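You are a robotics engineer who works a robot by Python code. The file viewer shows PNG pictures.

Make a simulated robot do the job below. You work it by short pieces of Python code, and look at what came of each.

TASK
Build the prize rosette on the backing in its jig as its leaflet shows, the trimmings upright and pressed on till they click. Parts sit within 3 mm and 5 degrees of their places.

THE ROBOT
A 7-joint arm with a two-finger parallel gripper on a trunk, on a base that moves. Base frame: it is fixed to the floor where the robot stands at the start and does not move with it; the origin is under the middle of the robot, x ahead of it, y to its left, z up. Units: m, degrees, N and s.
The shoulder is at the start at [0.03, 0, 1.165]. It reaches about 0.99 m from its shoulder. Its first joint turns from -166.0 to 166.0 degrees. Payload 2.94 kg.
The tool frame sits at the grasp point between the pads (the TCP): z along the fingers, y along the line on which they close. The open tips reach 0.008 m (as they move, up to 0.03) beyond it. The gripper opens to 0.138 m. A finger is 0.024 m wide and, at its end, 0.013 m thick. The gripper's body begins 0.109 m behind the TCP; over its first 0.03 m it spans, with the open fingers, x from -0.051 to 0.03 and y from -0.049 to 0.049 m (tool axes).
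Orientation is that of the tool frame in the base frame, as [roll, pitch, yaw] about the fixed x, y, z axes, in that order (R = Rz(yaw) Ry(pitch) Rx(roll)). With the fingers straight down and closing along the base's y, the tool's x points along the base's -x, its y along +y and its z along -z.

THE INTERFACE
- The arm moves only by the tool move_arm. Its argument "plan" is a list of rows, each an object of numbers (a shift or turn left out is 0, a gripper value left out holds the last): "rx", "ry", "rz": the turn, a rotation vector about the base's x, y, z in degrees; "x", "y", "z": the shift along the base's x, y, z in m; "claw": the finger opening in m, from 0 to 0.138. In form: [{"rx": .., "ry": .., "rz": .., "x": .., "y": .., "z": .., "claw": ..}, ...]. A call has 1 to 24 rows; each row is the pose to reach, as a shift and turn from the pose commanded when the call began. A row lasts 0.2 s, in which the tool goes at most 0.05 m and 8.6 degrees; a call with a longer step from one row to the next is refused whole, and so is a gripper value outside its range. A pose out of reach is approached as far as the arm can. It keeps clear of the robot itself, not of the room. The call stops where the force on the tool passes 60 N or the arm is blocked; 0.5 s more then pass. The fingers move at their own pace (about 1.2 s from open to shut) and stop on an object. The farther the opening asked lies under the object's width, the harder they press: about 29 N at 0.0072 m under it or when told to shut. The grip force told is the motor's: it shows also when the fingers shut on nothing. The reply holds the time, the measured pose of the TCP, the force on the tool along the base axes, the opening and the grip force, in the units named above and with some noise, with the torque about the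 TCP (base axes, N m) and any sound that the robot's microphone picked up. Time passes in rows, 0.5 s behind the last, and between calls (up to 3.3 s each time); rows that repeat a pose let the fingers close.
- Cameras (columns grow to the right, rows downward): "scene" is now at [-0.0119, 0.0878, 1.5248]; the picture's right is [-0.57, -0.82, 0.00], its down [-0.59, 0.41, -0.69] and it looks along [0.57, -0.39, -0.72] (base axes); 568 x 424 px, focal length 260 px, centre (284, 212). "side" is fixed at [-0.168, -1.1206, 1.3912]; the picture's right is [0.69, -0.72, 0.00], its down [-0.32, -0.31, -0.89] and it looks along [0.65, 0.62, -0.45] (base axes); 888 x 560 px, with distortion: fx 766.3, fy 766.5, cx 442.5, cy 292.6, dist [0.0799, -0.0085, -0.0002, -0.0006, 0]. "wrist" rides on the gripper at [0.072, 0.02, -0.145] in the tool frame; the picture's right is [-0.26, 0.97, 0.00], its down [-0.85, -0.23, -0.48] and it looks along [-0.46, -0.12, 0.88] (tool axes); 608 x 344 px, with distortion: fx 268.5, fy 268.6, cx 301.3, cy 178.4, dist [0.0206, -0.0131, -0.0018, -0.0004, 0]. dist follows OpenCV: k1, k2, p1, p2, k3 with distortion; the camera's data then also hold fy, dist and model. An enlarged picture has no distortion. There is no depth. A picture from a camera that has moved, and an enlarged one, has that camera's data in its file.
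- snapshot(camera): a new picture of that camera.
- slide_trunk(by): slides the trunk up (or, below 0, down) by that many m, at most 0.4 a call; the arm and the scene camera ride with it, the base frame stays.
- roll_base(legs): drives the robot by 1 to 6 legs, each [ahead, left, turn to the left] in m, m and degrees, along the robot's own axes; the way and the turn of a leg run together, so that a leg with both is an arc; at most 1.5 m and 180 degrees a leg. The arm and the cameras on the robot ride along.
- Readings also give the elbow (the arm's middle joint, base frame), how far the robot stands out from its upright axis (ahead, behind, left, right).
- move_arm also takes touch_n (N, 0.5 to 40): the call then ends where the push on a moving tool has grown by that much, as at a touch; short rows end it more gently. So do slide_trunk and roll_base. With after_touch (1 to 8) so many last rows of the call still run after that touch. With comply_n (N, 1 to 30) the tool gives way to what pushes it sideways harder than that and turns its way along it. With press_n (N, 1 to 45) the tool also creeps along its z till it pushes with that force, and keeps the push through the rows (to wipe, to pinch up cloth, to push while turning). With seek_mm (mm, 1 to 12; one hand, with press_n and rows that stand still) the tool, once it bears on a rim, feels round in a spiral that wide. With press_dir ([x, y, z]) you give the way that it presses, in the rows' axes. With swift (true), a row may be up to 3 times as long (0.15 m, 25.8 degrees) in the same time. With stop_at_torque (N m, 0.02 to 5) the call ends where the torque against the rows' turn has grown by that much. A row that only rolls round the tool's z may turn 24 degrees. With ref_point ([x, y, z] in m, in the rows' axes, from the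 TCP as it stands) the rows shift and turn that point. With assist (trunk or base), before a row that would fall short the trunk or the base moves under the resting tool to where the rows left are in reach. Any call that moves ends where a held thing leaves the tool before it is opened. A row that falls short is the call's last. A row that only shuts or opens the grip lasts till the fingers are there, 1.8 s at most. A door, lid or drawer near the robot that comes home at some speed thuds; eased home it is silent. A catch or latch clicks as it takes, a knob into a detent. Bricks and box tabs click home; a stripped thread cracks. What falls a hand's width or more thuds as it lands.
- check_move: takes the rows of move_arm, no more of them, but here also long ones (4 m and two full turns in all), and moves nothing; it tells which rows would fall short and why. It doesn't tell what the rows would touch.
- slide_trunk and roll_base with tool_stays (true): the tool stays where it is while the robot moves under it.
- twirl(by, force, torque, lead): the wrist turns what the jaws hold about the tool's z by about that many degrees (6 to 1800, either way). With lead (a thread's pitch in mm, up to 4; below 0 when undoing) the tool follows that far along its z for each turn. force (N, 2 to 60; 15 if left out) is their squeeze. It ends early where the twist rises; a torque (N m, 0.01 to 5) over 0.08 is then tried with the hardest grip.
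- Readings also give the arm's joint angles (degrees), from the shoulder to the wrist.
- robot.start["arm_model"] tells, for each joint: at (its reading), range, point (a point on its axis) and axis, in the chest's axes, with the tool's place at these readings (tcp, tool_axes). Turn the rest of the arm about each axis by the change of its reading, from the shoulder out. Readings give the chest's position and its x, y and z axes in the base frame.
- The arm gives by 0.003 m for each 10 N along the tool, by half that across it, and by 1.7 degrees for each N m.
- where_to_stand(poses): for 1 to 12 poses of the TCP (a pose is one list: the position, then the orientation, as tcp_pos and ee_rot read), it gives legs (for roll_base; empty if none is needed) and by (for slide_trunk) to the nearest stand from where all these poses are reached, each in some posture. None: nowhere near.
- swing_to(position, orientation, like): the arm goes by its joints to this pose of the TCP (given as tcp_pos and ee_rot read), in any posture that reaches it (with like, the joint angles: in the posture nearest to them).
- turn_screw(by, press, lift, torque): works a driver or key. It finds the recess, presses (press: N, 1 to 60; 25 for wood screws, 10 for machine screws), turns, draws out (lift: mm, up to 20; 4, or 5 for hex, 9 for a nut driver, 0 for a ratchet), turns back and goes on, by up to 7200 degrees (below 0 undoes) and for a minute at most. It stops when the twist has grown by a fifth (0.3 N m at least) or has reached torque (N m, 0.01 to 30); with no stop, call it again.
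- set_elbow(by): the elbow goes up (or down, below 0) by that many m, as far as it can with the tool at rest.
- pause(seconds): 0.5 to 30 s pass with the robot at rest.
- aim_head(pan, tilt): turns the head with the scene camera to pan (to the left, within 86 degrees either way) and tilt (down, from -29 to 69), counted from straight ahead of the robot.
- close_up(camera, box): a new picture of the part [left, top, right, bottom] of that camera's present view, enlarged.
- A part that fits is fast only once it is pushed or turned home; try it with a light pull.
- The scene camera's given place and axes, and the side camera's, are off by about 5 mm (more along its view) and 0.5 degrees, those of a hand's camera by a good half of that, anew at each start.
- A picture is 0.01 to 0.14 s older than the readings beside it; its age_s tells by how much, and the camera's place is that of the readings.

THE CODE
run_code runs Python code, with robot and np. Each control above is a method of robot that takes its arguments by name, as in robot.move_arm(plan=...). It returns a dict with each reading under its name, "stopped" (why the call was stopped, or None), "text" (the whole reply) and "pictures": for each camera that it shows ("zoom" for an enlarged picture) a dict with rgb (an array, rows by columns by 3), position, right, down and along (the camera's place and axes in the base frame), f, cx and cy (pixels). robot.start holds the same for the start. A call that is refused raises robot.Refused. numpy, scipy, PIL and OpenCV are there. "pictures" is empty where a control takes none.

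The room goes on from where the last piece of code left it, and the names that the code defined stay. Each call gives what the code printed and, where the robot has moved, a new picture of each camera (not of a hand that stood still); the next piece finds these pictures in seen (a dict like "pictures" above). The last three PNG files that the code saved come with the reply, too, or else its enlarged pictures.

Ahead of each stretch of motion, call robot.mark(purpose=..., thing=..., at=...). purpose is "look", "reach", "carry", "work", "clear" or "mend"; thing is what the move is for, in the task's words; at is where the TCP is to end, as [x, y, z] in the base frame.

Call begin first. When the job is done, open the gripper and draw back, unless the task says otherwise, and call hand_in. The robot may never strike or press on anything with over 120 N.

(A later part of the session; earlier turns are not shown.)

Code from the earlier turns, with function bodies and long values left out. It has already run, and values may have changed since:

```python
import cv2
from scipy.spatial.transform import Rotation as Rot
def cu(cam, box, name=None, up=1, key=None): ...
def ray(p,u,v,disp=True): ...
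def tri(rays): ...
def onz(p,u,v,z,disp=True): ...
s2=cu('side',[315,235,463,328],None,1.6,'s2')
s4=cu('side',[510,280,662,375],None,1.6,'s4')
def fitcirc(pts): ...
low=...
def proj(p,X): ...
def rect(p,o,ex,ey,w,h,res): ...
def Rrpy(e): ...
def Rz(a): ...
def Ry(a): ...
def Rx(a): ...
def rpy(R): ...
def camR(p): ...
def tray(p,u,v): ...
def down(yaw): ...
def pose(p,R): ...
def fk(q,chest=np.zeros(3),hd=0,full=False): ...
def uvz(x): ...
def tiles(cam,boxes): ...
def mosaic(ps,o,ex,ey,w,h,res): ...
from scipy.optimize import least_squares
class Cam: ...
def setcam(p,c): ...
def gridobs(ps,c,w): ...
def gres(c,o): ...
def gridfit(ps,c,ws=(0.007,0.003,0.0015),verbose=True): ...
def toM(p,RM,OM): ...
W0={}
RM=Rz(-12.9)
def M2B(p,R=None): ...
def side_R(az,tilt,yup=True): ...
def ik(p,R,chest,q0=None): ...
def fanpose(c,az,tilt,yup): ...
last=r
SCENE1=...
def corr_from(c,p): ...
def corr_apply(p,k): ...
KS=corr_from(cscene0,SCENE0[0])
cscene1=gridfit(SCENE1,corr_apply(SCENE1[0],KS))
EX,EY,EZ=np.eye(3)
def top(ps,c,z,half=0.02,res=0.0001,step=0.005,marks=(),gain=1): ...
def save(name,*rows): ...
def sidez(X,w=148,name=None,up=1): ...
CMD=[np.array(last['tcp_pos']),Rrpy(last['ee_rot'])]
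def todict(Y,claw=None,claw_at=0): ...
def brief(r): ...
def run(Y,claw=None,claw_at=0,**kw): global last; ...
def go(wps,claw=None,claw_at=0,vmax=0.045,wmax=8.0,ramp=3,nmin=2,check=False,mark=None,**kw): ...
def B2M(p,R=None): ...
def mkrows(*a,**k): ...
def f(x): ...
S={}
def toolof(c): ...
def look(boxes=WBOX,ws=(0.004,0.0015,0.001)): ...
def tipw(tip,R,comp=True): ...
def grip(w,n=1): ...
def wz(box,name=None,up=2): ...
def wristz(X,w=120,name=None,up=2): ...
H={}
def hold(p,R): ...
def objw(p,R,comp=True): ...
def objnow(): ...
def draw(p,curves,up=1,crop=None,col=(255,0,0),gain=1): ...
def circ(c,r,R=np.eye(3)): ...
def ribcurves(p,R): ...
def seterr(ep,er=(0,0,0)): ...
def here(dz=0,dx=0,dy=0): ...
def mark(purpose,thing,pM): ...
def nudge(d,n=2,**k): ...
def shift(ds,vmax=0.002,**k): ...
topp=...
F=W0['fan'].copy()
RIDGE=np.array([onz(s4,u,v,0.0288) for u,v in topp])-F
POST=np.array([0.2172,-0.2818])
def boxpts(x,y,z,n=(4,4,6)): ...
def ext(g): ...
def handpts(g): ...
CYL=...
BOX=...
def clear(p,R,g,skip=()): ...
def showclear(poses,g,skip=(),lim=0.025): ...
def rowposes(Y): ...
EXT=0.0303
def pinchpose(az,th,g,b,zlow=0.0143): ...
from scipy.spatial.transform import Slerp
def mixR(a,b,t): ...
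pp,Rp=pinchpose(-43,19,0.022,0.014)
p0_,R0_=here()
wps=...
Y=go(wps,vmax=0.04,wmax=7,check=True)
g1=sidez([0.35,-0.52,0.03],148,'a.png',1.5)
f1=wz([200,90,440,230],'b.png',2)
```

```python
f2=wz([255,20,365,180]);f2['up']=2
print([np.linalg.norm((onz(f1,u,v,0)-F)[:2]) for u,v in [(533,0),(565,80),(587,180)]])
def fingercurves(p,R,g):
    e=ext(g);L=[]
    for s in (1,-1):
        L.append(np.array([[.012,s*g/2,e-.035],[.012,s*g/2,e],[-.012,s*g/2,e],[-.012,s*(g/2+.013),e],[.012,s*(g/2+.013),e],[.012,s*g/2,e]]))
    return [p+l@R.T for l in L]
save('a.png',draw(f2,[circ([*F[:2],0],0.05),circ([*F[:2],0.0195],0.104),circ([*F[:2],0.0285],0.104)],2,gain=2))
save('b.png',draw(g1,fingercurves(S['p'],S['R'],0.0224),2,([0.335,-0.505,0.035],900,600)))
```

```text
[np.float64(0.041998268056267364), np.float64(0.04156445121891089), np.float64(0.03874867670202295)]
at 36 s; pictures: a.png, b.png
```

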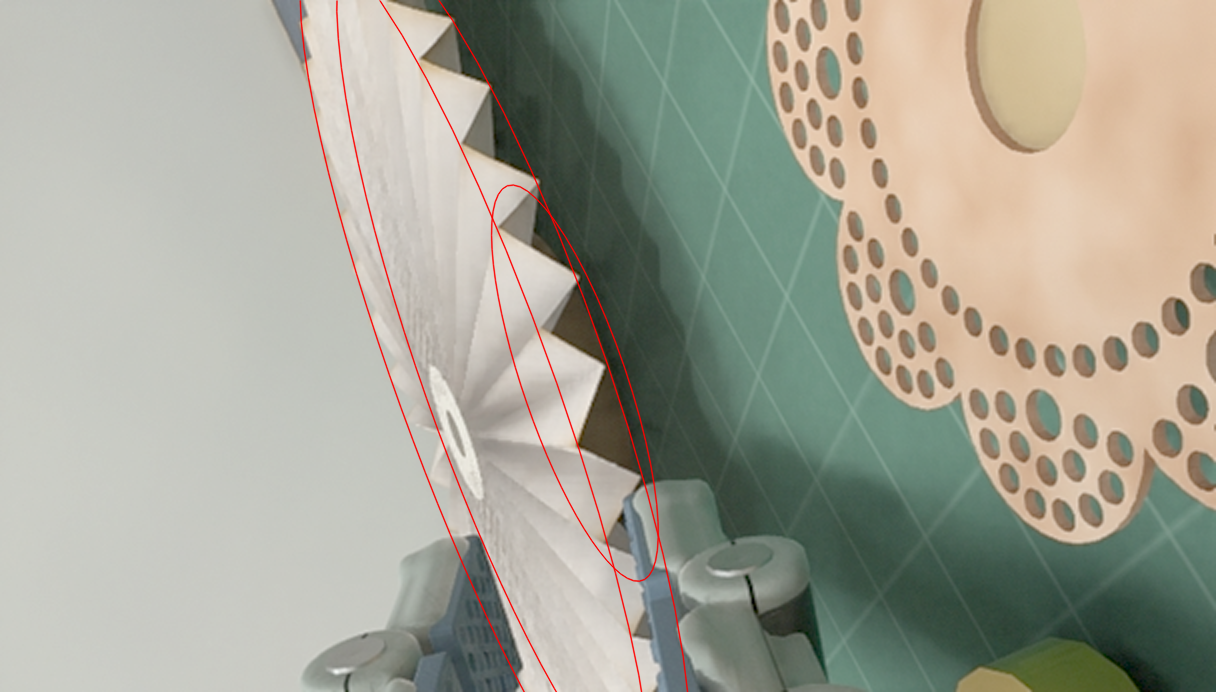

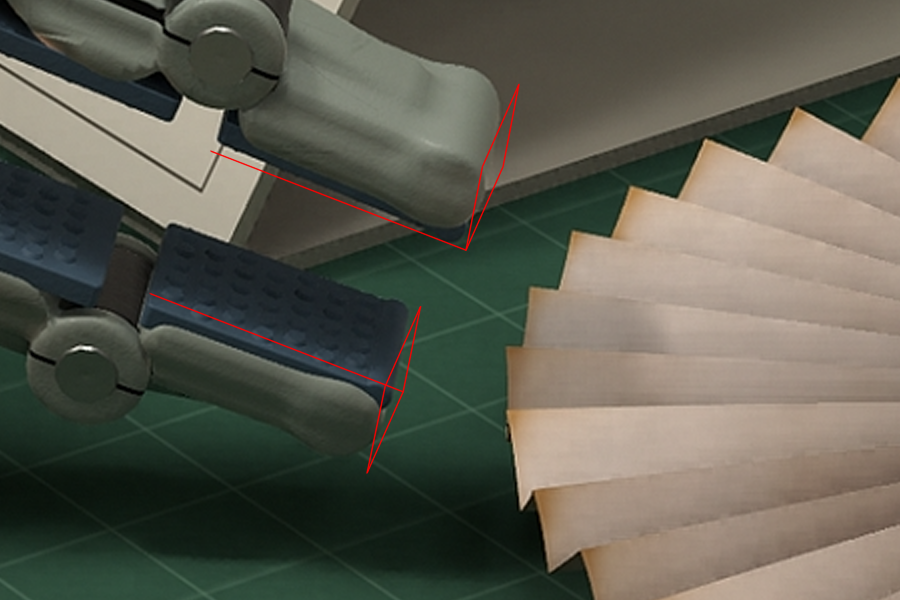

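```python
def comp(p,R): return np.asarray(p)-S['ep'],R
wps=[comp(*pinchpose(-43,19,0.0224,-0.004,0.0172)),comp(*pinchpose(-43,19,0.0224,0.016,0.0142))]
Y=mkrows([M2B(*w) for w in wps],0.007,5,2);showclear([(p+S['ep'],R) for p,R in rowposes(Y)],0.0224)
r=go(wps,vmax=0.007,ramp=2,touch_n=3)
look()
print('want',pinchpose(-43,19,0.0224,0.016,0.0142)[0]*1000,'is',S['p']*1000)
def fancurves(p,R): return [circ(p,0.017,R),circ(p,0.006,R),circ(p-R[:,2]*0.002,0.1045,R),circ(p-R[:,2]*0.011,0.104,R)]
g1=sidez([0.40,-0.56,0.03],190);save('a.png',draw(g1,fancurves(F,np.eye(3)),1.5));f1=wz([240,110,400,200],'b.png',1.5)
```

```text
{'nut1': (5.4, 4), 'doily': (7.9, 6), 'rose': (5.9, 2), 'table': (1.8, 6), 'jig': (18.1, 3)}
time: 37.6 | tcp_pos: [0.6653, -0.4599, 0.8343] | ee_rot: [-108.9, 0.1, -146.0] | force: [-0.2, -0.6, -0.4] | torque: [0.0, 0.02, 0.01] | finger_gap: 0.0224 | gripper_force: 0.1 | joint angles: [-13.9, 72.3, -18.4, 97.9, -112.9, 50.7, 87.3] | joints allow a turn about the tool's z of: [130.0, -270.0] | chest position: [0.0335, -0.2339, 1.1649]
look n (39, np.float64(0.011)) tip [ 353.08 -522.74   24.03] rpy [-70.98   0.07  46.92] | err [-1.91  0.15 -0.14] [-0.04  0.06 -0.08] | vs reading [-1.85  1.63  1.77]
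want [ 333.8117 -503.8175   34.6545] is [ 332.1623 -503.1621   33.9014]
at 38 s; pictures: scene, wrist, side, a.png, b.png
```

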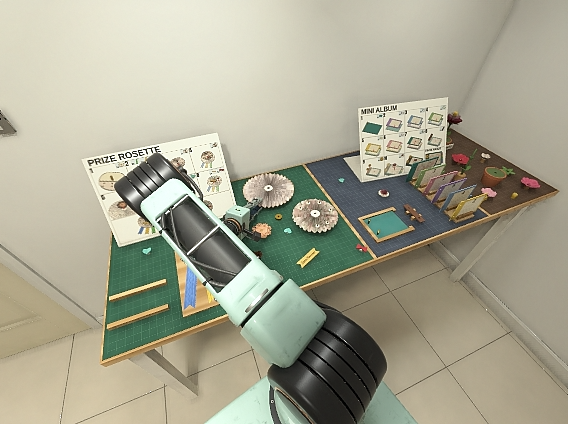

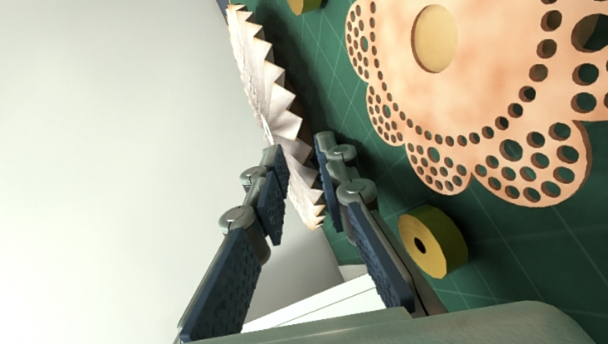

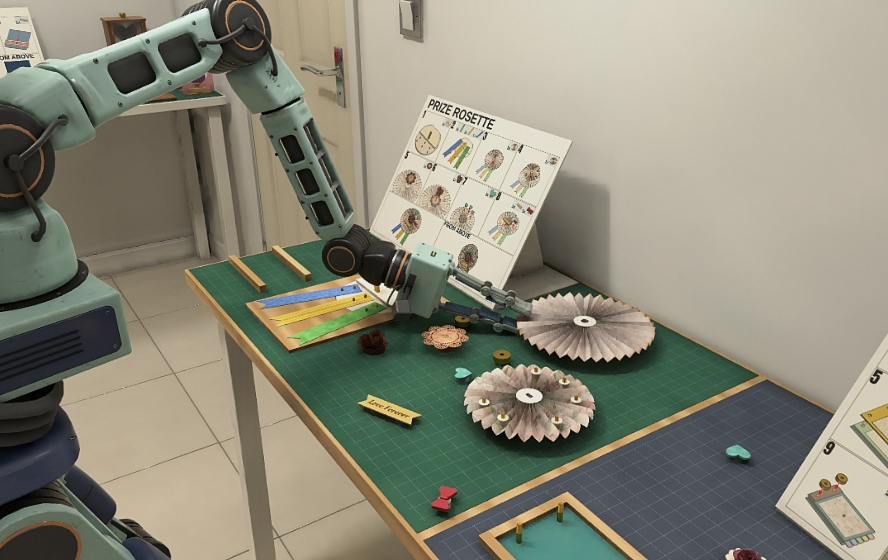

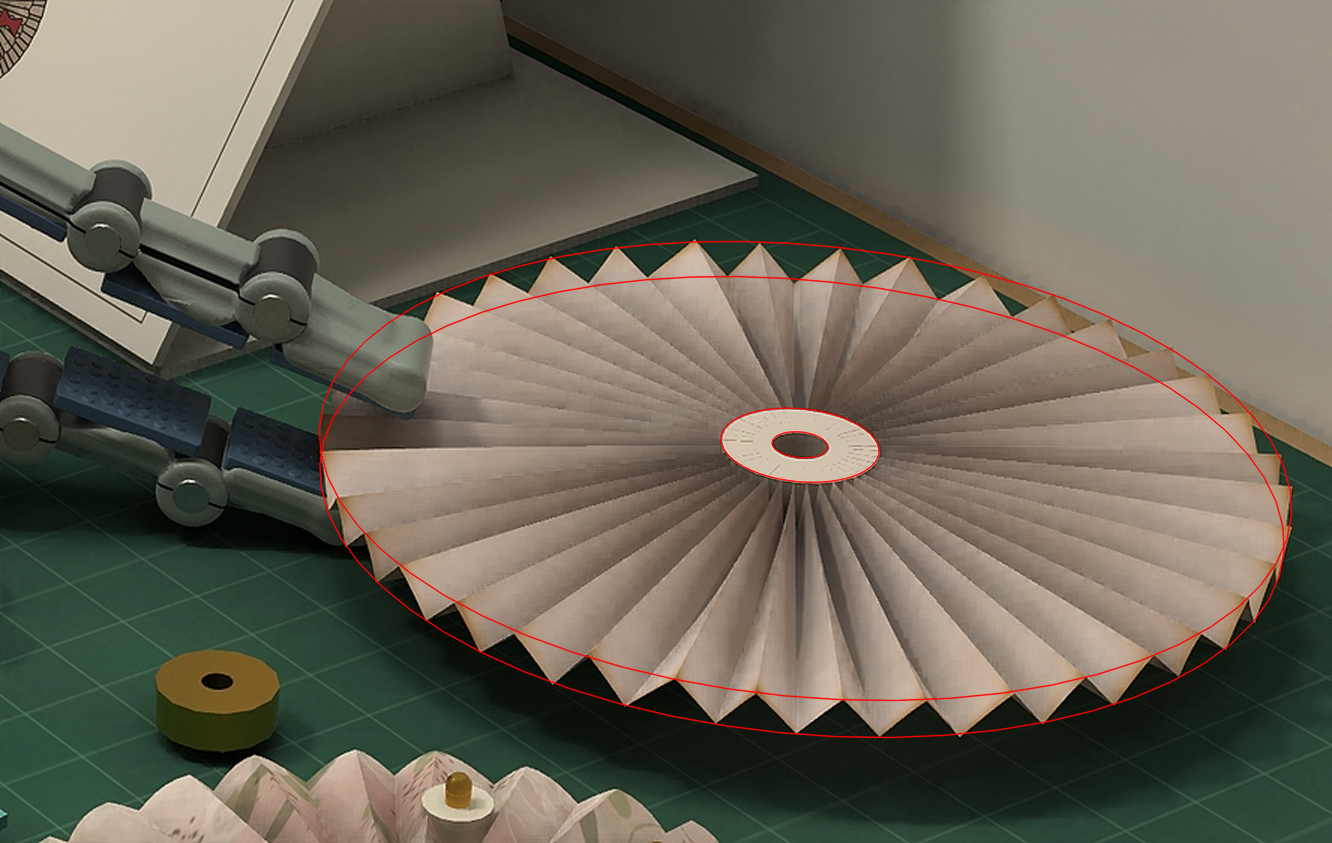

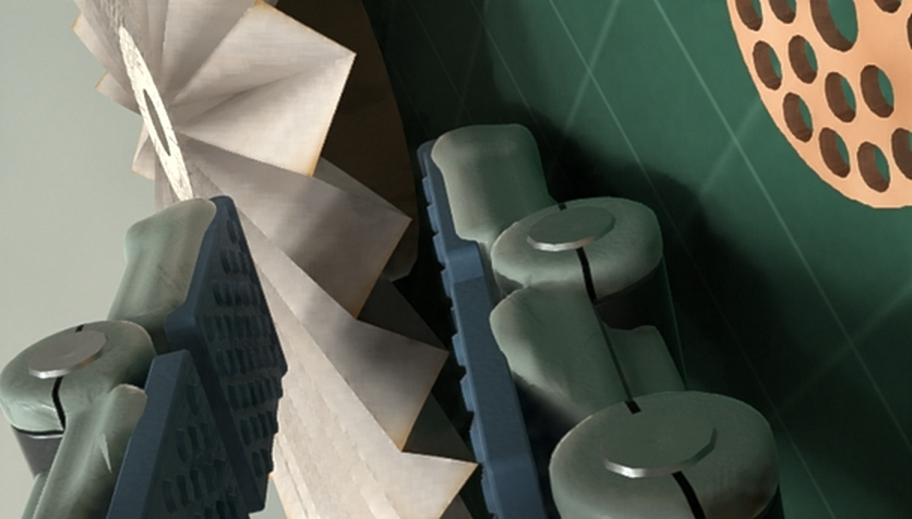

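```python
pc,Rc=here();tip0=pc+Rc[:,2]*EXT;d=Rz(-43)[:,0]
def relrows(poses):
    return np.array([np.r_[M2B(p)-CMD[0],Rot.from_matrix(RM@R@CMD[1].T).as_rotvec(degrees=True)] for p,R in poses])
def runc(Y,claws,**kw):
    global last
    rows=todict(Y)
    for r_,c in zip(rows,claws):
        if c is not None: r_['claw']=float(c)
    r=robot.move_arm(plan=rows,**kw);last=r
    if r['stopped']: CMD[0]=np.array(r['tcp_pos']);CMD[1]=Rrpy(r['ee_rot'])
    else: CMD[0]=CMD[0]+Y[-1][:3];CMD[1]=Rot.from_rotvec(Y[-1][3:],degrees=True).as_matrix()@CMD[1]
    brief(r);return r
poses=[]
for adv,up,th in [(0.002,0.0005,19),(0.003,0.003,18.5),(0.004,0.009,17),(0.0055,0.017,15),(0.007,0.025,13.3),(0.008,0.029,12.5)]:
    R=side_R(-43,th,False);poses.append((tip0+d*adv+EZ*up-R[:,2]*EXT,R))
showclear([(p+S['ep'],R) for p,R in poses],0.018)
mark('carry','large pleated fan',poses[-1][0])
r=runc(relrows(poses),[None,0.013,0.013,0.013,0.002,0.002])
look()
g1=sidez([0.40,-0.56,0.04],190,'a.png',1.5);f1=wz([240,110,400,200],'b.png',1.5)
```

```text
{'nut1': (9.8, 0), 'doily': (7.2, 0), 'rose': (9.8, 0), 'table': (3.7, 0), 'jig': (20.3, 0)}
time: 39.0 | tcp_pos: [0.6695, -0.4641, 0.8595] | ee_rot: [-102.7, -0.2, -145.9] | force: [-0.5, 0.0, -0.9] | torque: [0.03, 0.03, 0.01] | finger_gap: 0.0129 | gripper_force: 28.6 | joint angles: [-15.5, 73.2, -20.1, 97.5, -112.1, 55.7, 87.9] | joints allow a turn about the tool's z of: [130.0, -270.0] | chest position: [0.0335, -0.2339, 1.1649]
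look n (84, np.float64(0.02)) tip [ 359.57 -527.68   53.04] rpy [-77.34   0.3   46.96] | err [-1.26  0.65 -0.06] [-0.1   0.32 -0.04] | vs reading [-2.22  1.35  1.2 ]
at 39 s; pictures: scene, wrist, side, a.png, b.png
```

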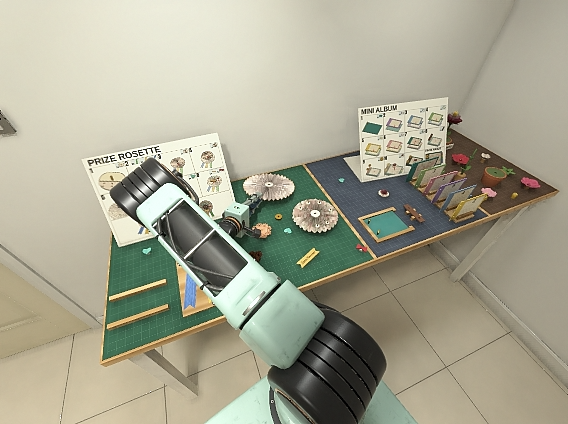

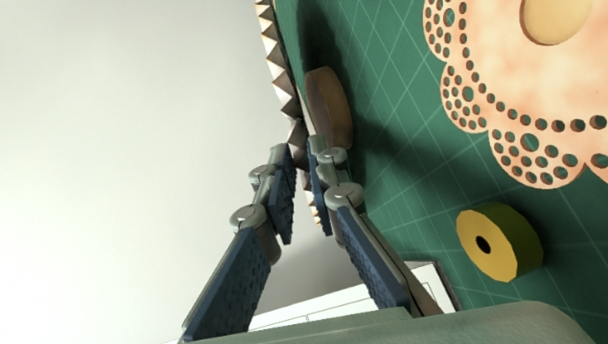

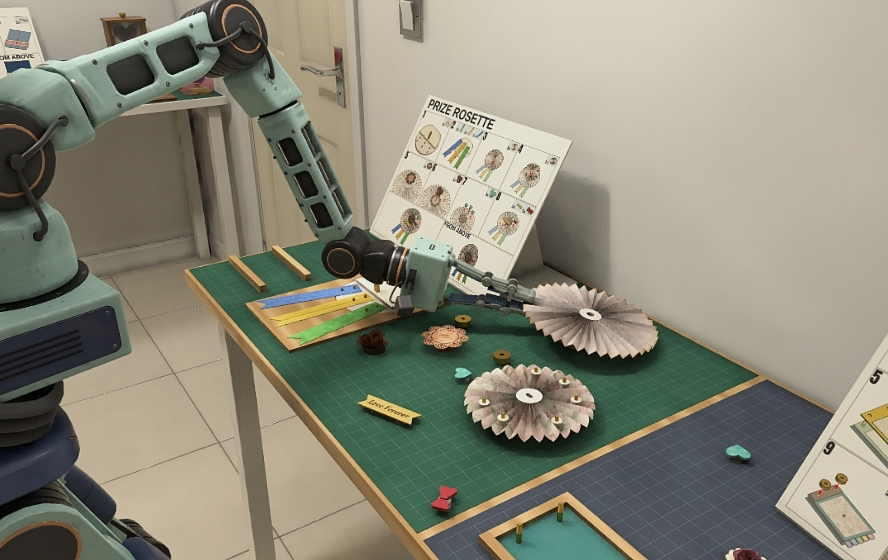

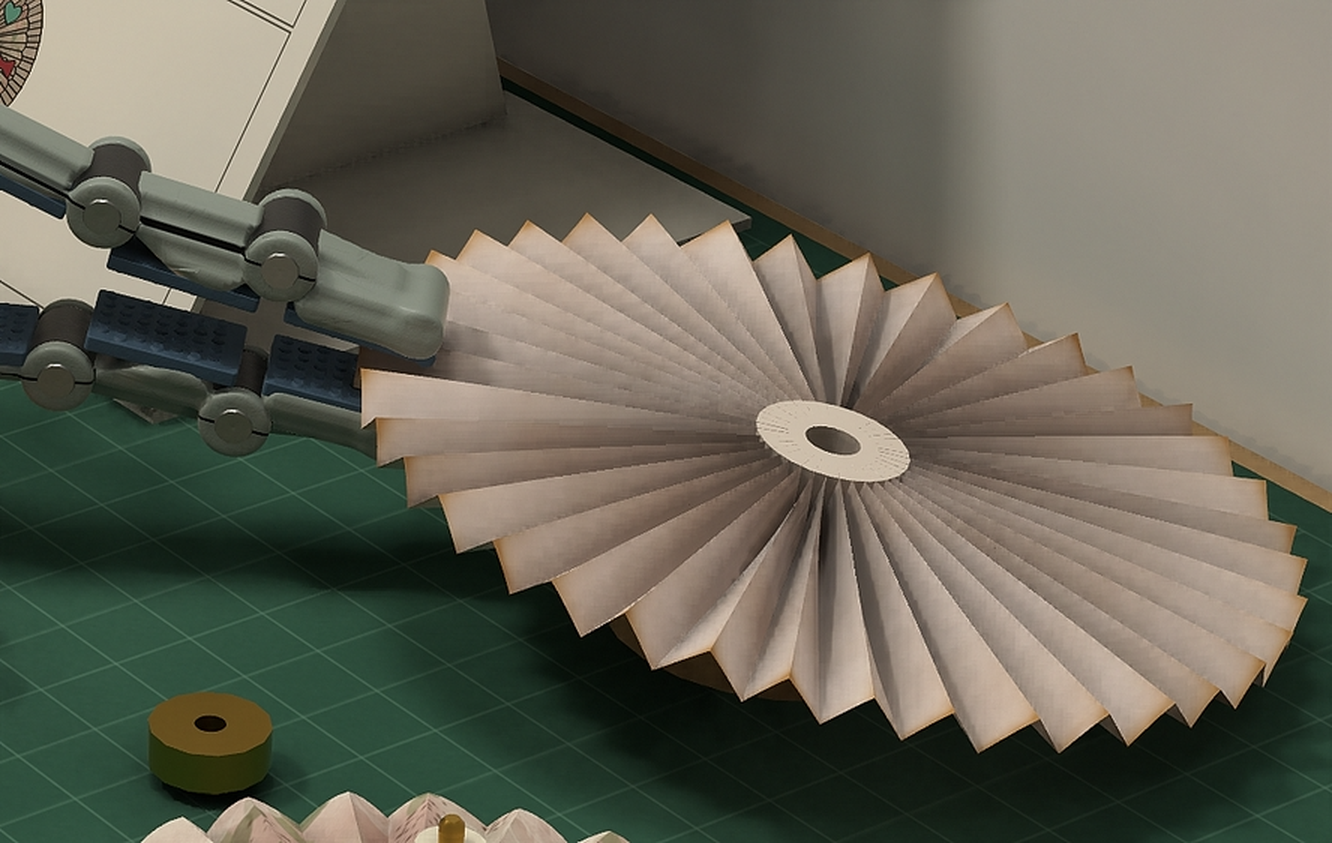

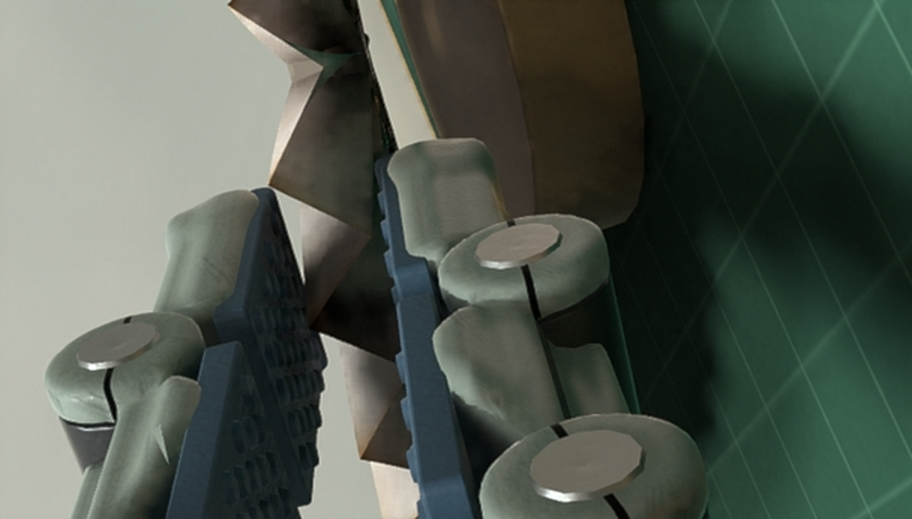

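```python
def onplane(p,u,v,o0,n):
    o,d=ray(p,u,v);return o+d*((o0-o)@n)/(d@n)
nrm=-S['R'][:,1]
hub=onplane(g1,833,440,S['p']+nrm*0.00625,nrm)
Rf=np.c_[S['R'][:,2],np.cross(nrm,S['R'][:,2]),nrm]
hold(hub,Rf);print(H)
save('a.png',draw(g1,fancurves(hub,Rf),1.3))
def fanR(az,th): return Rz(az)@Ry(th)
seterr([-1,0.3,0])
for az in (-10,-14,-18,-22):
    print(az,end=' ');showclear([objw([*POST,0.050],fanR(az,3.5),False)],0.013)
    wps=[objw([0.412,-0.572,0.075],fanR(-42,8)),objw([0.275,-0.49,0.098],fanR((az-42)/2,4.5)),objw([POST[0],POST[1]-0.01,0.083],fanR(az,3.5)),objw([*POST,0.050],fanR(az,3.5))]
    Y=go(wps,vmax=0.03,wmax=4,check=True)
showclear(rowposes(Y),0.013)
```

```text
{'p': array([-0.0055, -0.0063,  0.1176]), 'R': array([[ 0., -1.,  0.],
       [-0., -0., -1.],
       [ 1.,  0.,  0.]])}
-10 {'table': (8.7, 0), 'jig': (15.7, 0)}
17 every row is in reach
-14 {'table': (8.7, 0), 'jig': (13.3, 0)}
17 every row is in reach
-18 {'table': (8.7, 0), 'jig': (11.0, 0)}
17 every row is in reach
-22 {'table': (8.7, 0), 'jig': (9.9, 0)}
17 every row is in reach
{'doily': (20.4, 0), 'rose': (18.8, 0), 'table': (8.7, 16), 'jig': (8.9, 16)}
at 39 s; pictures: scene, wrist, side, a.png
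```

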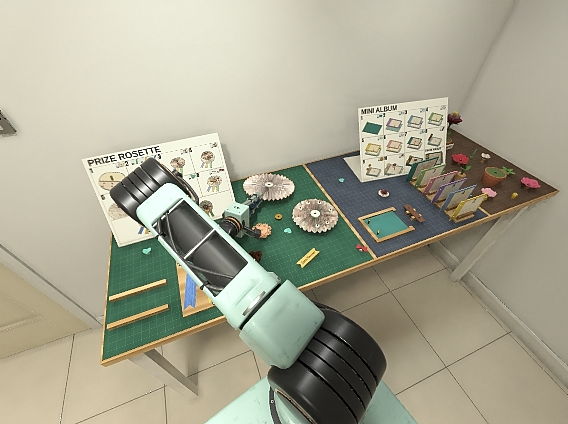

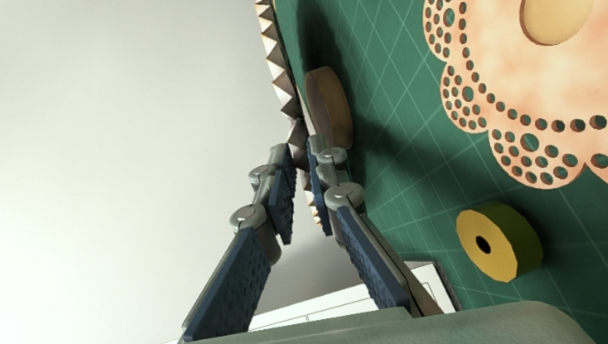

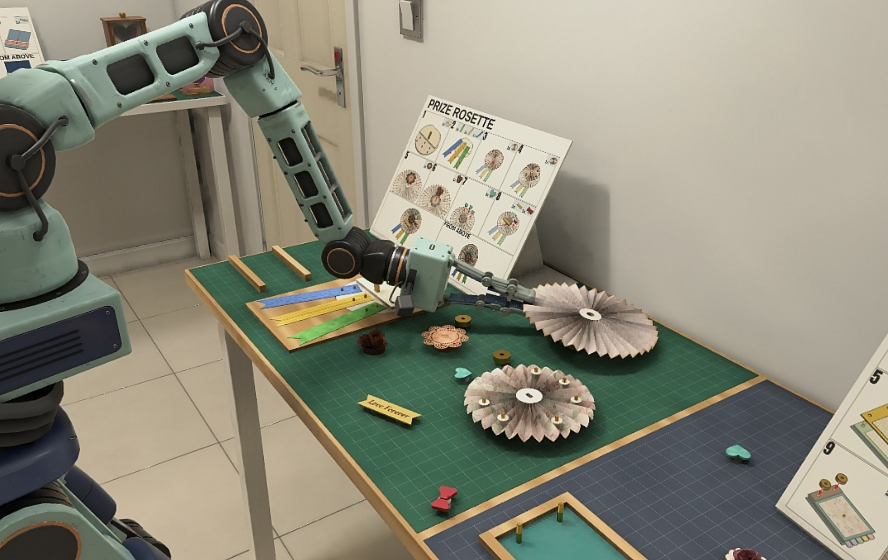

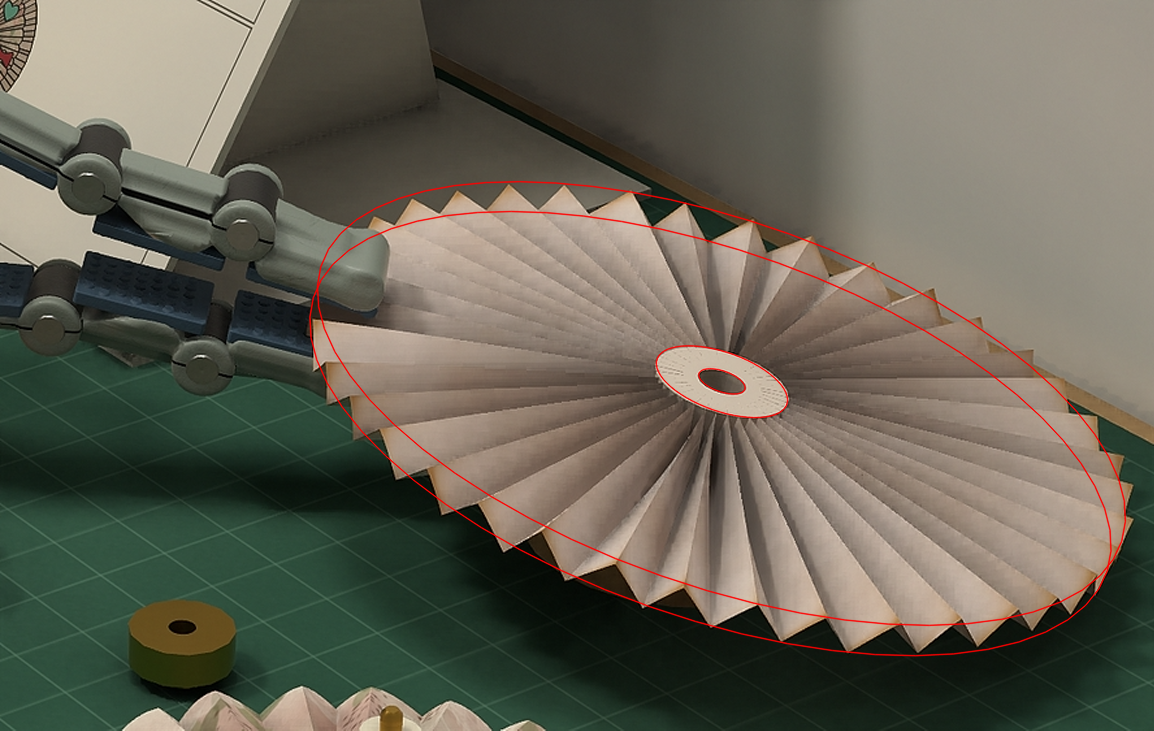

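```python
H['p']=np.array([-0.001,-0.00625,0.1168])
wps=[objw([0.412,-0.572,0.075],fanR(-42,8)),objw([0.275,-0.49,0.098],fanR(-28,4.5)),objw([POST[0],POST[1]-0.012,0.086],fanR(-14.5,3)),objw([*POST,0.069],fanR(-14,3))]
r=go(wps,vmax=0.028,wmax=4,ramp=4,mark=('carry','large pleated fan',objw([*POST,0.05],fanR(-14,3))[0]))
look();po,Ro=objnow();print(po*1000,rpy(Ro))
g1=sidez(po,160);save('a.png',draw(g1,fancurves(po,Ro),1.6))
POSTC=[np.array([[POST[0]+a*0.0024,POST[1]+b*0.005,z] for a,b in ((1,1),(1,-1),(-1,-1),(-1,1),(1,1))]) for z in (0.0115,0.0455)]
f1=wristz(po-[0,0,0.015],140);save('b.png',draw(f1,[circ(po-Ro[:,2]*0.0125,0.006,Ro),circ(po-Ro[:,2]*0.0125,0.017,Ro)]+POSTC,2))
```

```text
time: 43.2 | tcp_pos: [0.4968, -0.1664, 0.8675] | ee_rot: [-93.0, -0.1, -117.0] | force: [0.2, 0.2, -0.9] | torque: [-0.01, -0.01, 0.0] | finger_gap: 0.0129 | gripper_force: 29.2 | joint angles: [-47.9, 75.5, -2.1, 124.3, -106.3, 90.5, 109.4] | joints allow a turn about the tool's z of: [70.0, -280.0] | chest position: [0.0336, -0.2339, 1.1649]
look n (25, np.float64(0.017)) tip [ 132.04 -261.47   66.28] rpy [-87.08   0.31  75.76] | err [-1.76  0.75 -1.05] [-0.32 -0.   -0.24] | vs reading [-1.98  2.33  0.78]
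[ 216.3286 -281.8149   68.1086] [ -0.3135   2.9205 -14.2527]
at 43 s; pictures: scene, wrist, side, a.png, b.png
```

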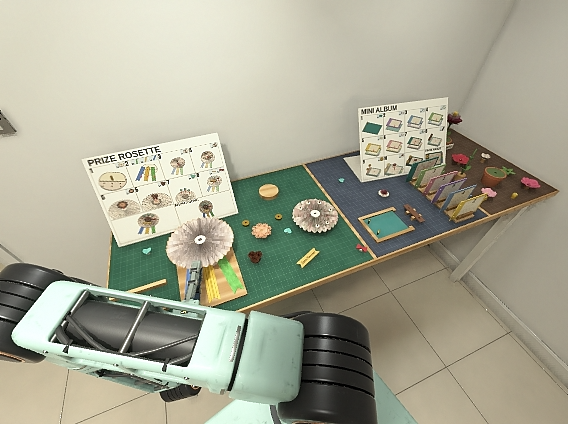

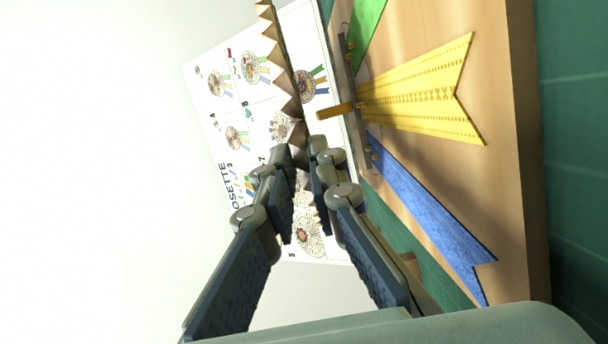

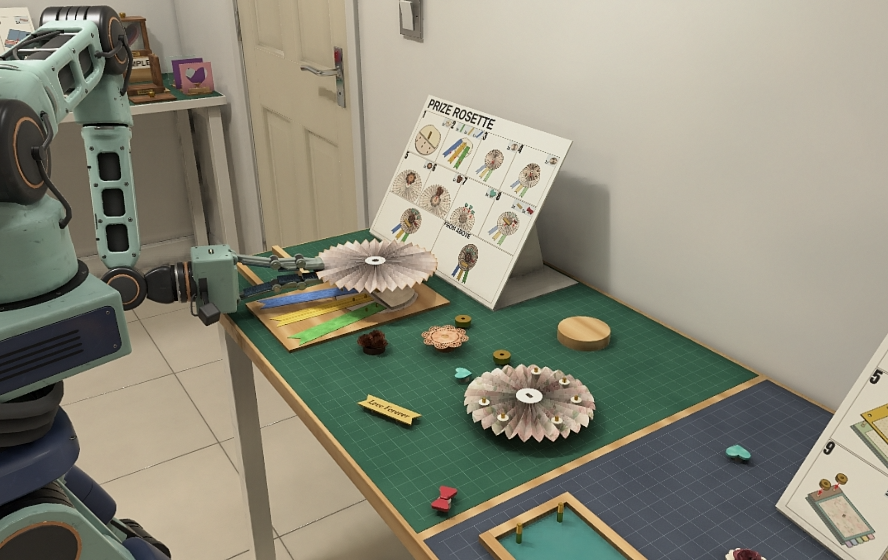

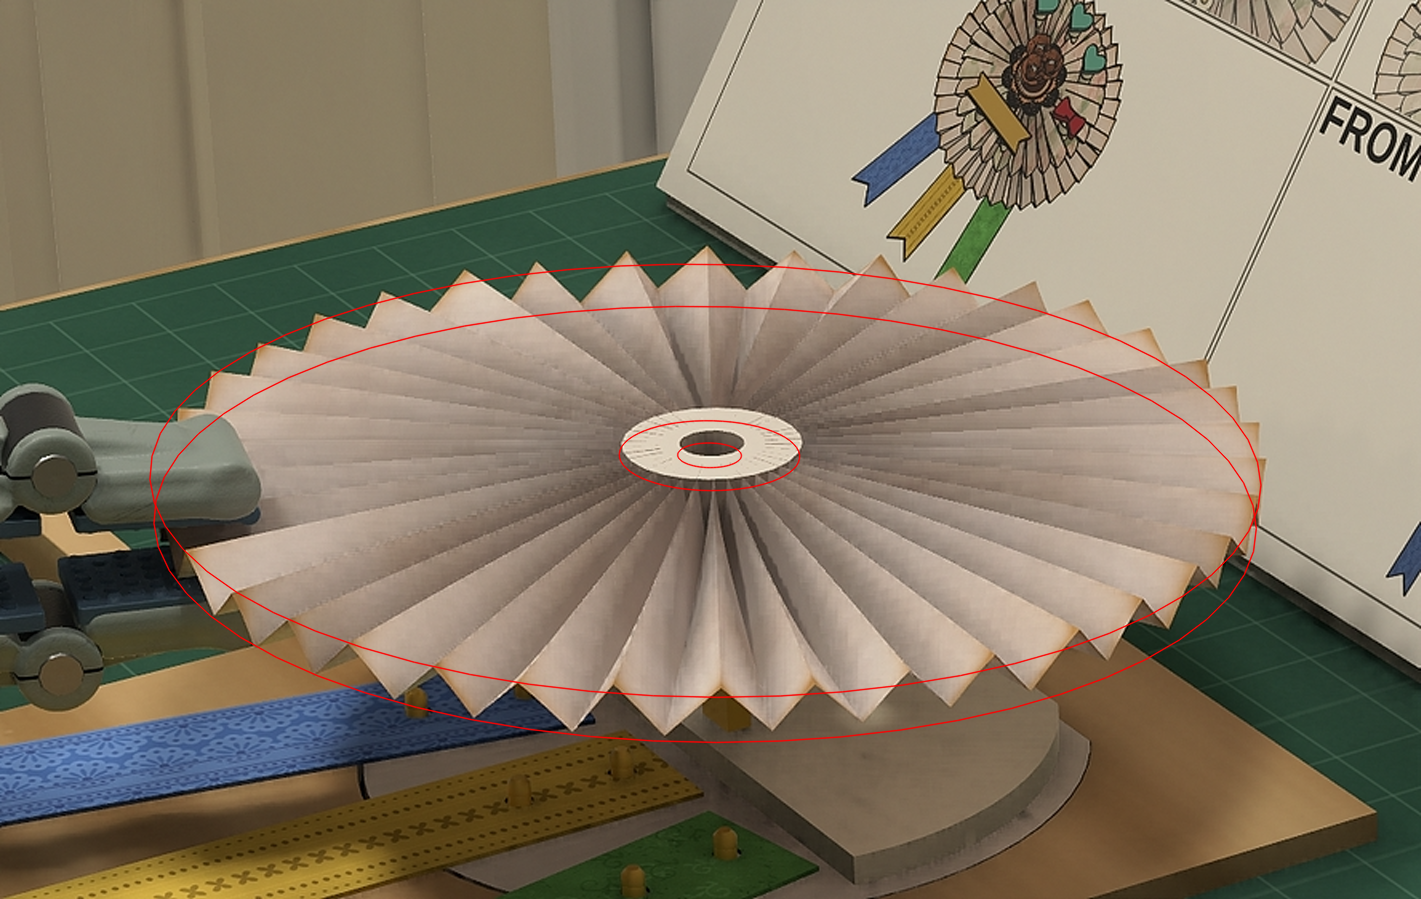

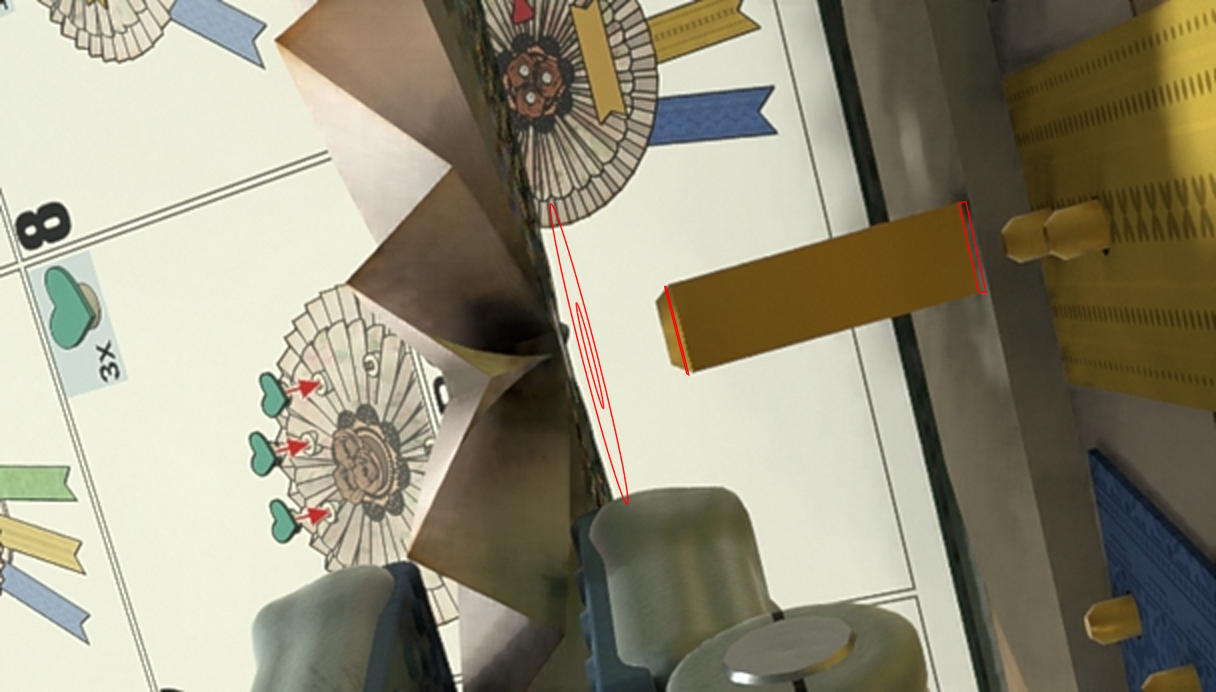

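```python
SCB=[[100,295,196,367],[280,215,376,287],[232,160,328,232],[235,235,331,307],[100,225,196,297]]
def scenefit(boxes=SCB):
    T_=tiles('scene',boxes);S['sc']=gridfit(T_,corr_apply(T_[0],KS),(0.004,0.001));return S['sc']
KS=corr_from(cscene1,SCENE1[0])
def scenez(X,w=95,name=None,up=2):
    c=S['sc'];d=c.R.T@(np.asarray(X)-c.C);uv=d[:2]/d[2]*260+[284,212];h=int(w*424/568)
    b=[int(uv[0]-w/2),int(uv[1]-h/2)];return setcam(cu('scene',[b[0],b[1],b[0]+w,b[1]+h],name,up),c)
def hubcentre(p,X):
    # bright hub disc near the projection of X: centroid of the filled disc and of its hole
    from scipy import ndimage as ni
    u,v=proj(p,X);s=p['f']/((X-p['position'])@p['along'])*0.024
    x0,y0=int(u-s),int(v-s);im=cv2.resize(p['rgb'][y0:y0+int(2*s),x0:x0+int(2*s),1],None,fx=4,fy=4,interpolation=cv2.INTER_CUBIC).astype(float)
    hi=np.percentile(im,93);m=ni.binary_opening(im>hi*0.8,iterations=2);l,n=ni.label(m);k=np.argmax(ni.sum(m,l,range(1,n+1)))+1
    disc=ni.binary_fill_holes(l==k);h_=ni.binary_opening(disc&~(l==k),iterations=4)
    c=lambda m:(np.array(ni.center_of_mass(m))[::-1]+.5)/4+[x0,y0]
    return c(disc),c(h_)
scenefit()
def fanhub(X):
    a=sidez(X,148);b=scenez(X);ca=hubcentre(a,X);cb=hubcentre(b,X)
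    out=[tri([ray(a,*ca[i],False),ray(b,*cb[i],False)]) for i in (0,1)]
    print('hub',[(o[0]*1000,round(o[1][0]*1000,2)) for o in out]);return out[1][0],a,b
hub,a,b=fanhub(po+[0,0,0.002])
rp=[(178,408),(212,371),(258,343),(315,314),(383,292),(466,269),(537,262),(627,251),(708,246),(794,250),(882,255),(955,267),(1036,281),(1089,300),(1151,328),(1207,360),(1238,386),(1259,423),(1266,459),(1260,496),(1232,537),(1198,567),(1143,599),(1076,630),(993,654),(907,665),(814,686),(721,688),(616,685),(524,678),(434,666),(349,644),(288,621),(235,592),(187,549)]
def f(x):
    R=Rz(-14)@Ry(x[0])@Rx(x[1]);o=hub-R[:,2]*0.002
    return [(np.linalg.norm(onplane(g1,u/1.6,v/1.6,o,R[:,2])-o)-0.1045)*1000 for u,v in rp]
s=least_squares(f,[2,0]);print(s.x,np.std(s.fun),np.mean(s.fun))
Rf=Rz(-14.25)@Ry(s.x[0])@Rx(s.x[1]);hold(hub,Rf);print(H)
save('a.png',[draw(a,fancurves(hub,Rf),3,(hub,500,400)),draw(b,fancurves(hub,Rf),5,(hub,500,400)),draw(f1,[circ(hub-Rf[:,2]*0.0125,0.006,Rf),circ(hub-Rf[:,2]*0.0125,0.017,Rf)],2,(hub-[0,0,0.015],500,400))])
```

```text
gridfit n 1089 mad mm 0.015 dC [-0.0348 -0.0652 -0.0943] dR [ 0.01    0.0035 -0.002 ]
hub [(array([ 216.2128, -282.9207,   70.8392]), np.float64(0.07)), (array([ 216.2389, -283.0212,   70.9868]), np.float64(0.01))]
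[ 1.2592 -0.0666] 1.0608582798045183 0.11401709877710477
{'p': array([ 0.0002, -0.0091,  0.1169]), 'R': array([[ 0.0001, -1.    ,  0.0043],
       [-0.029 , -0.0043, -0.9996],
       [ 0.9996, -0.    , -0.029 ]])}
at 43 s; pictures: a.png
```

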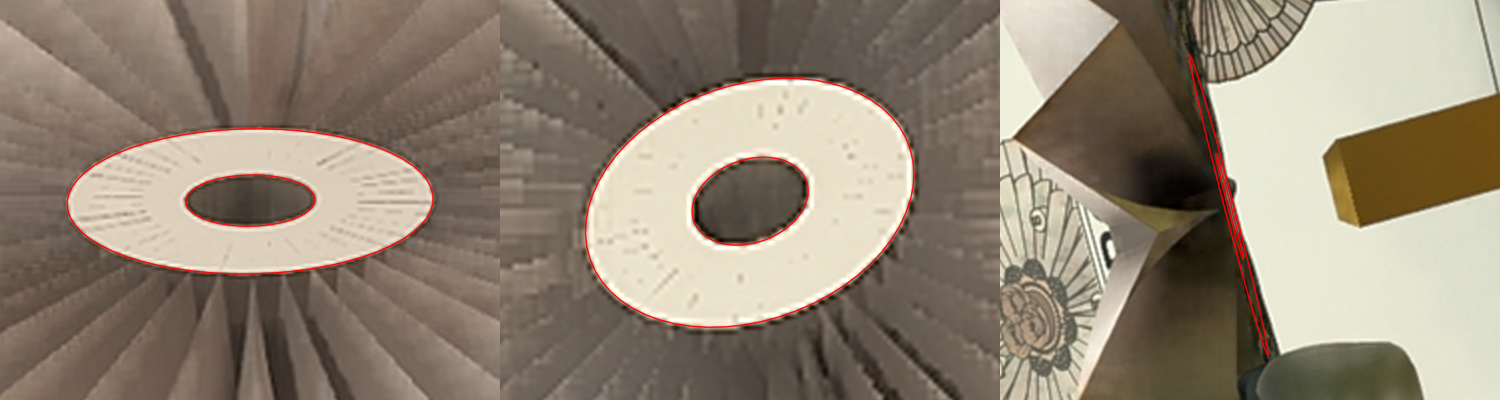

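```python
S['eR']=S['R']@B2M(*CMD)[1].T
r=go([objw([0.2176,-0.2818,0.0615],Rz(-14.25)@Ry(2.4))],vmax=0.004,ramp=1.5)
look();po,Ro=objnow();print(po*1000,rpy(Ro));hub,a,b=fanhub(po)
showclear([(S['p']-[0,0,0.013],S['R'])],0.013)
f1=wristz(po-[0,0,0.015],140);save('b.png',draw(f1,[circ(po-Ro[:,2]*0.0125,0.006,Ro)]+POSTC,1))
```

```text
time: 44.1 | tcp_pos: [0.4987, -0.1654, 0.8611] | ee_rot: [-94.2, -0.1, -117.1] | force: [0.6, 0.0, -0.4] | torque: [0.0, 0.02, 0.02] | finger_gap: 0.0129 | gripper_force: 29.1 | joint angles: [-47.6, 75.6, -2.0, 123.8, -106.9, 89.5, 109.1] | joints allow a turn about the tool's z of: [70.0, -280.0] | chest position: [0.0336, -0.2339, 1.1649]
look n (16, np.float64(0.015)) tip [ 133.93 -260.14   59.25] rpy [-86.     0.18  75.69] | err [-1.15  0.87 -0.35] [-0.28 -0.07 -0.31] | vs reading [-2.1   2.16  1.15]
[ 218.1698 -281.828    62.3169] [  0.0623   2.3411 -14.3208]
hub [(array([ 218.0922, -281.7422,   62.0231]), np.float64(0.0)), (array([ 218.1155, -281.8567,   62.171 ]), np.float64(0.06))]
{'table': (6.9, 0), 'jig': (11.8, 0)}
at 44 s; pictures: scene, wrist, side, b.png
```

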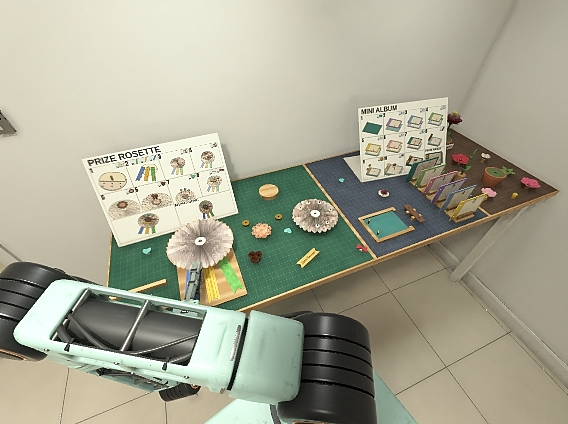

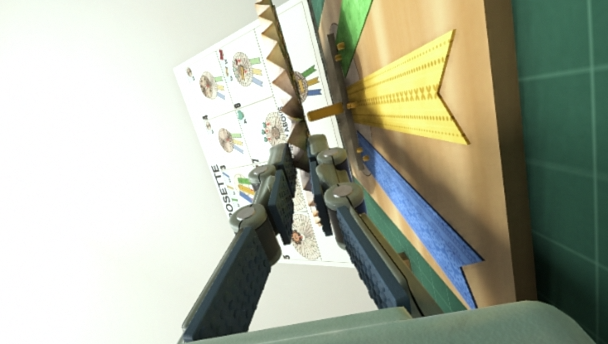

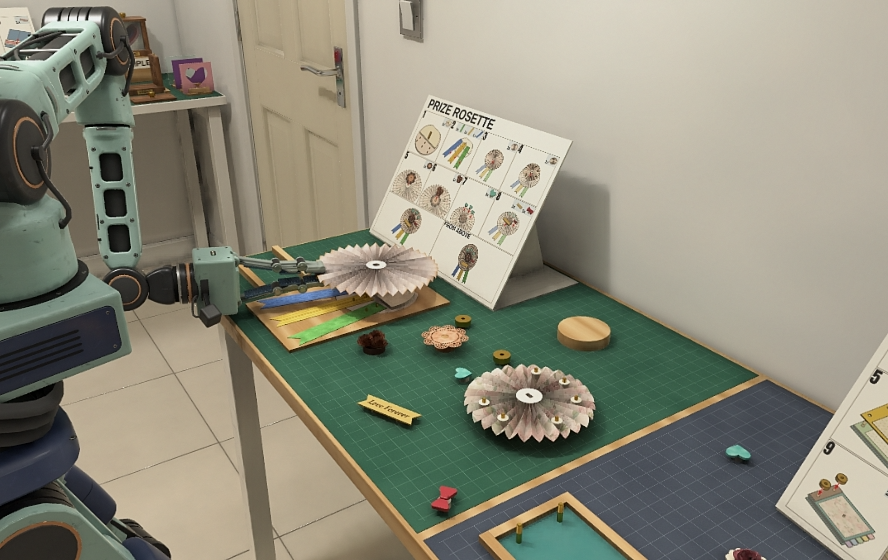

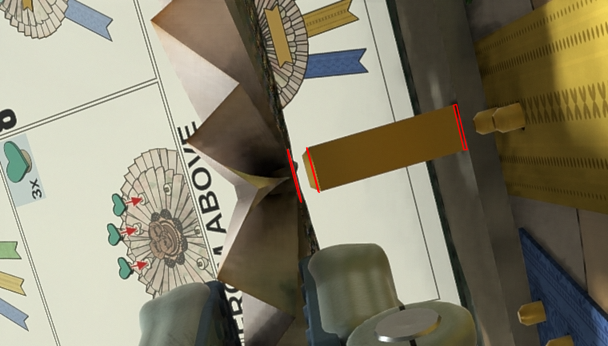

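```python
shift([[-0.0004,0,-0.003],[-0.0005,0,-0.015]],vmax=0.003,touch_n=2)
look();po,Ro=objnow();print(po*1000,rpy(Ro))
a=sidez(po,148);b=scenez(po)
showclear([(S['p'],S['R'])],0.013)
f1=wristz(po-[0,0,0.015],140)
save('a.png',[draw(a,fancurves(po,Ro),3,(po,500,400)),draw(b,fancurves(po,Ro),5,(po,500,400)),draw(f1,[circ(po-Ro[:,2]*0.0125,0.006,Ro)]+POSTC,1)])
```

```text
time: 45.8 | tcp_pos: [0.4981, -0.1662, 0.8469] | ee_rot: [-93.9, 0.0, -117.0] | force: [-0.1, -0.6, -1.1] | torque: [-0.02, 0.01, -0.02] | finger_gap: 0.0129 | gripper_force: 29.0 | joint angles: [-47.6, 78.1, -2.0, 121.8, -106.8, 89.7, 109.7] | joints allow a turn about the tool's z of: [70.0, -280.0] | chest position: [0.0335, -0.2339, 1.1649]
gridfit: few 3
look n None tip [ 136.33 -263.06   42.85] rpy [-86.01  -0.01  75.84] | err [ 1.73 -2.13 -1.76] [-0.09 -0.13 -0.17] | vs reading [0. 0. 0.]
[ 220.6203 -284.5455   45.9263] [  0.2597   2.3319 -14.1678]
{'table': (3.7, 0), 'jig': (9.3, 0)}
at 46 s; pictures: scene, wrist, side, a.png
```

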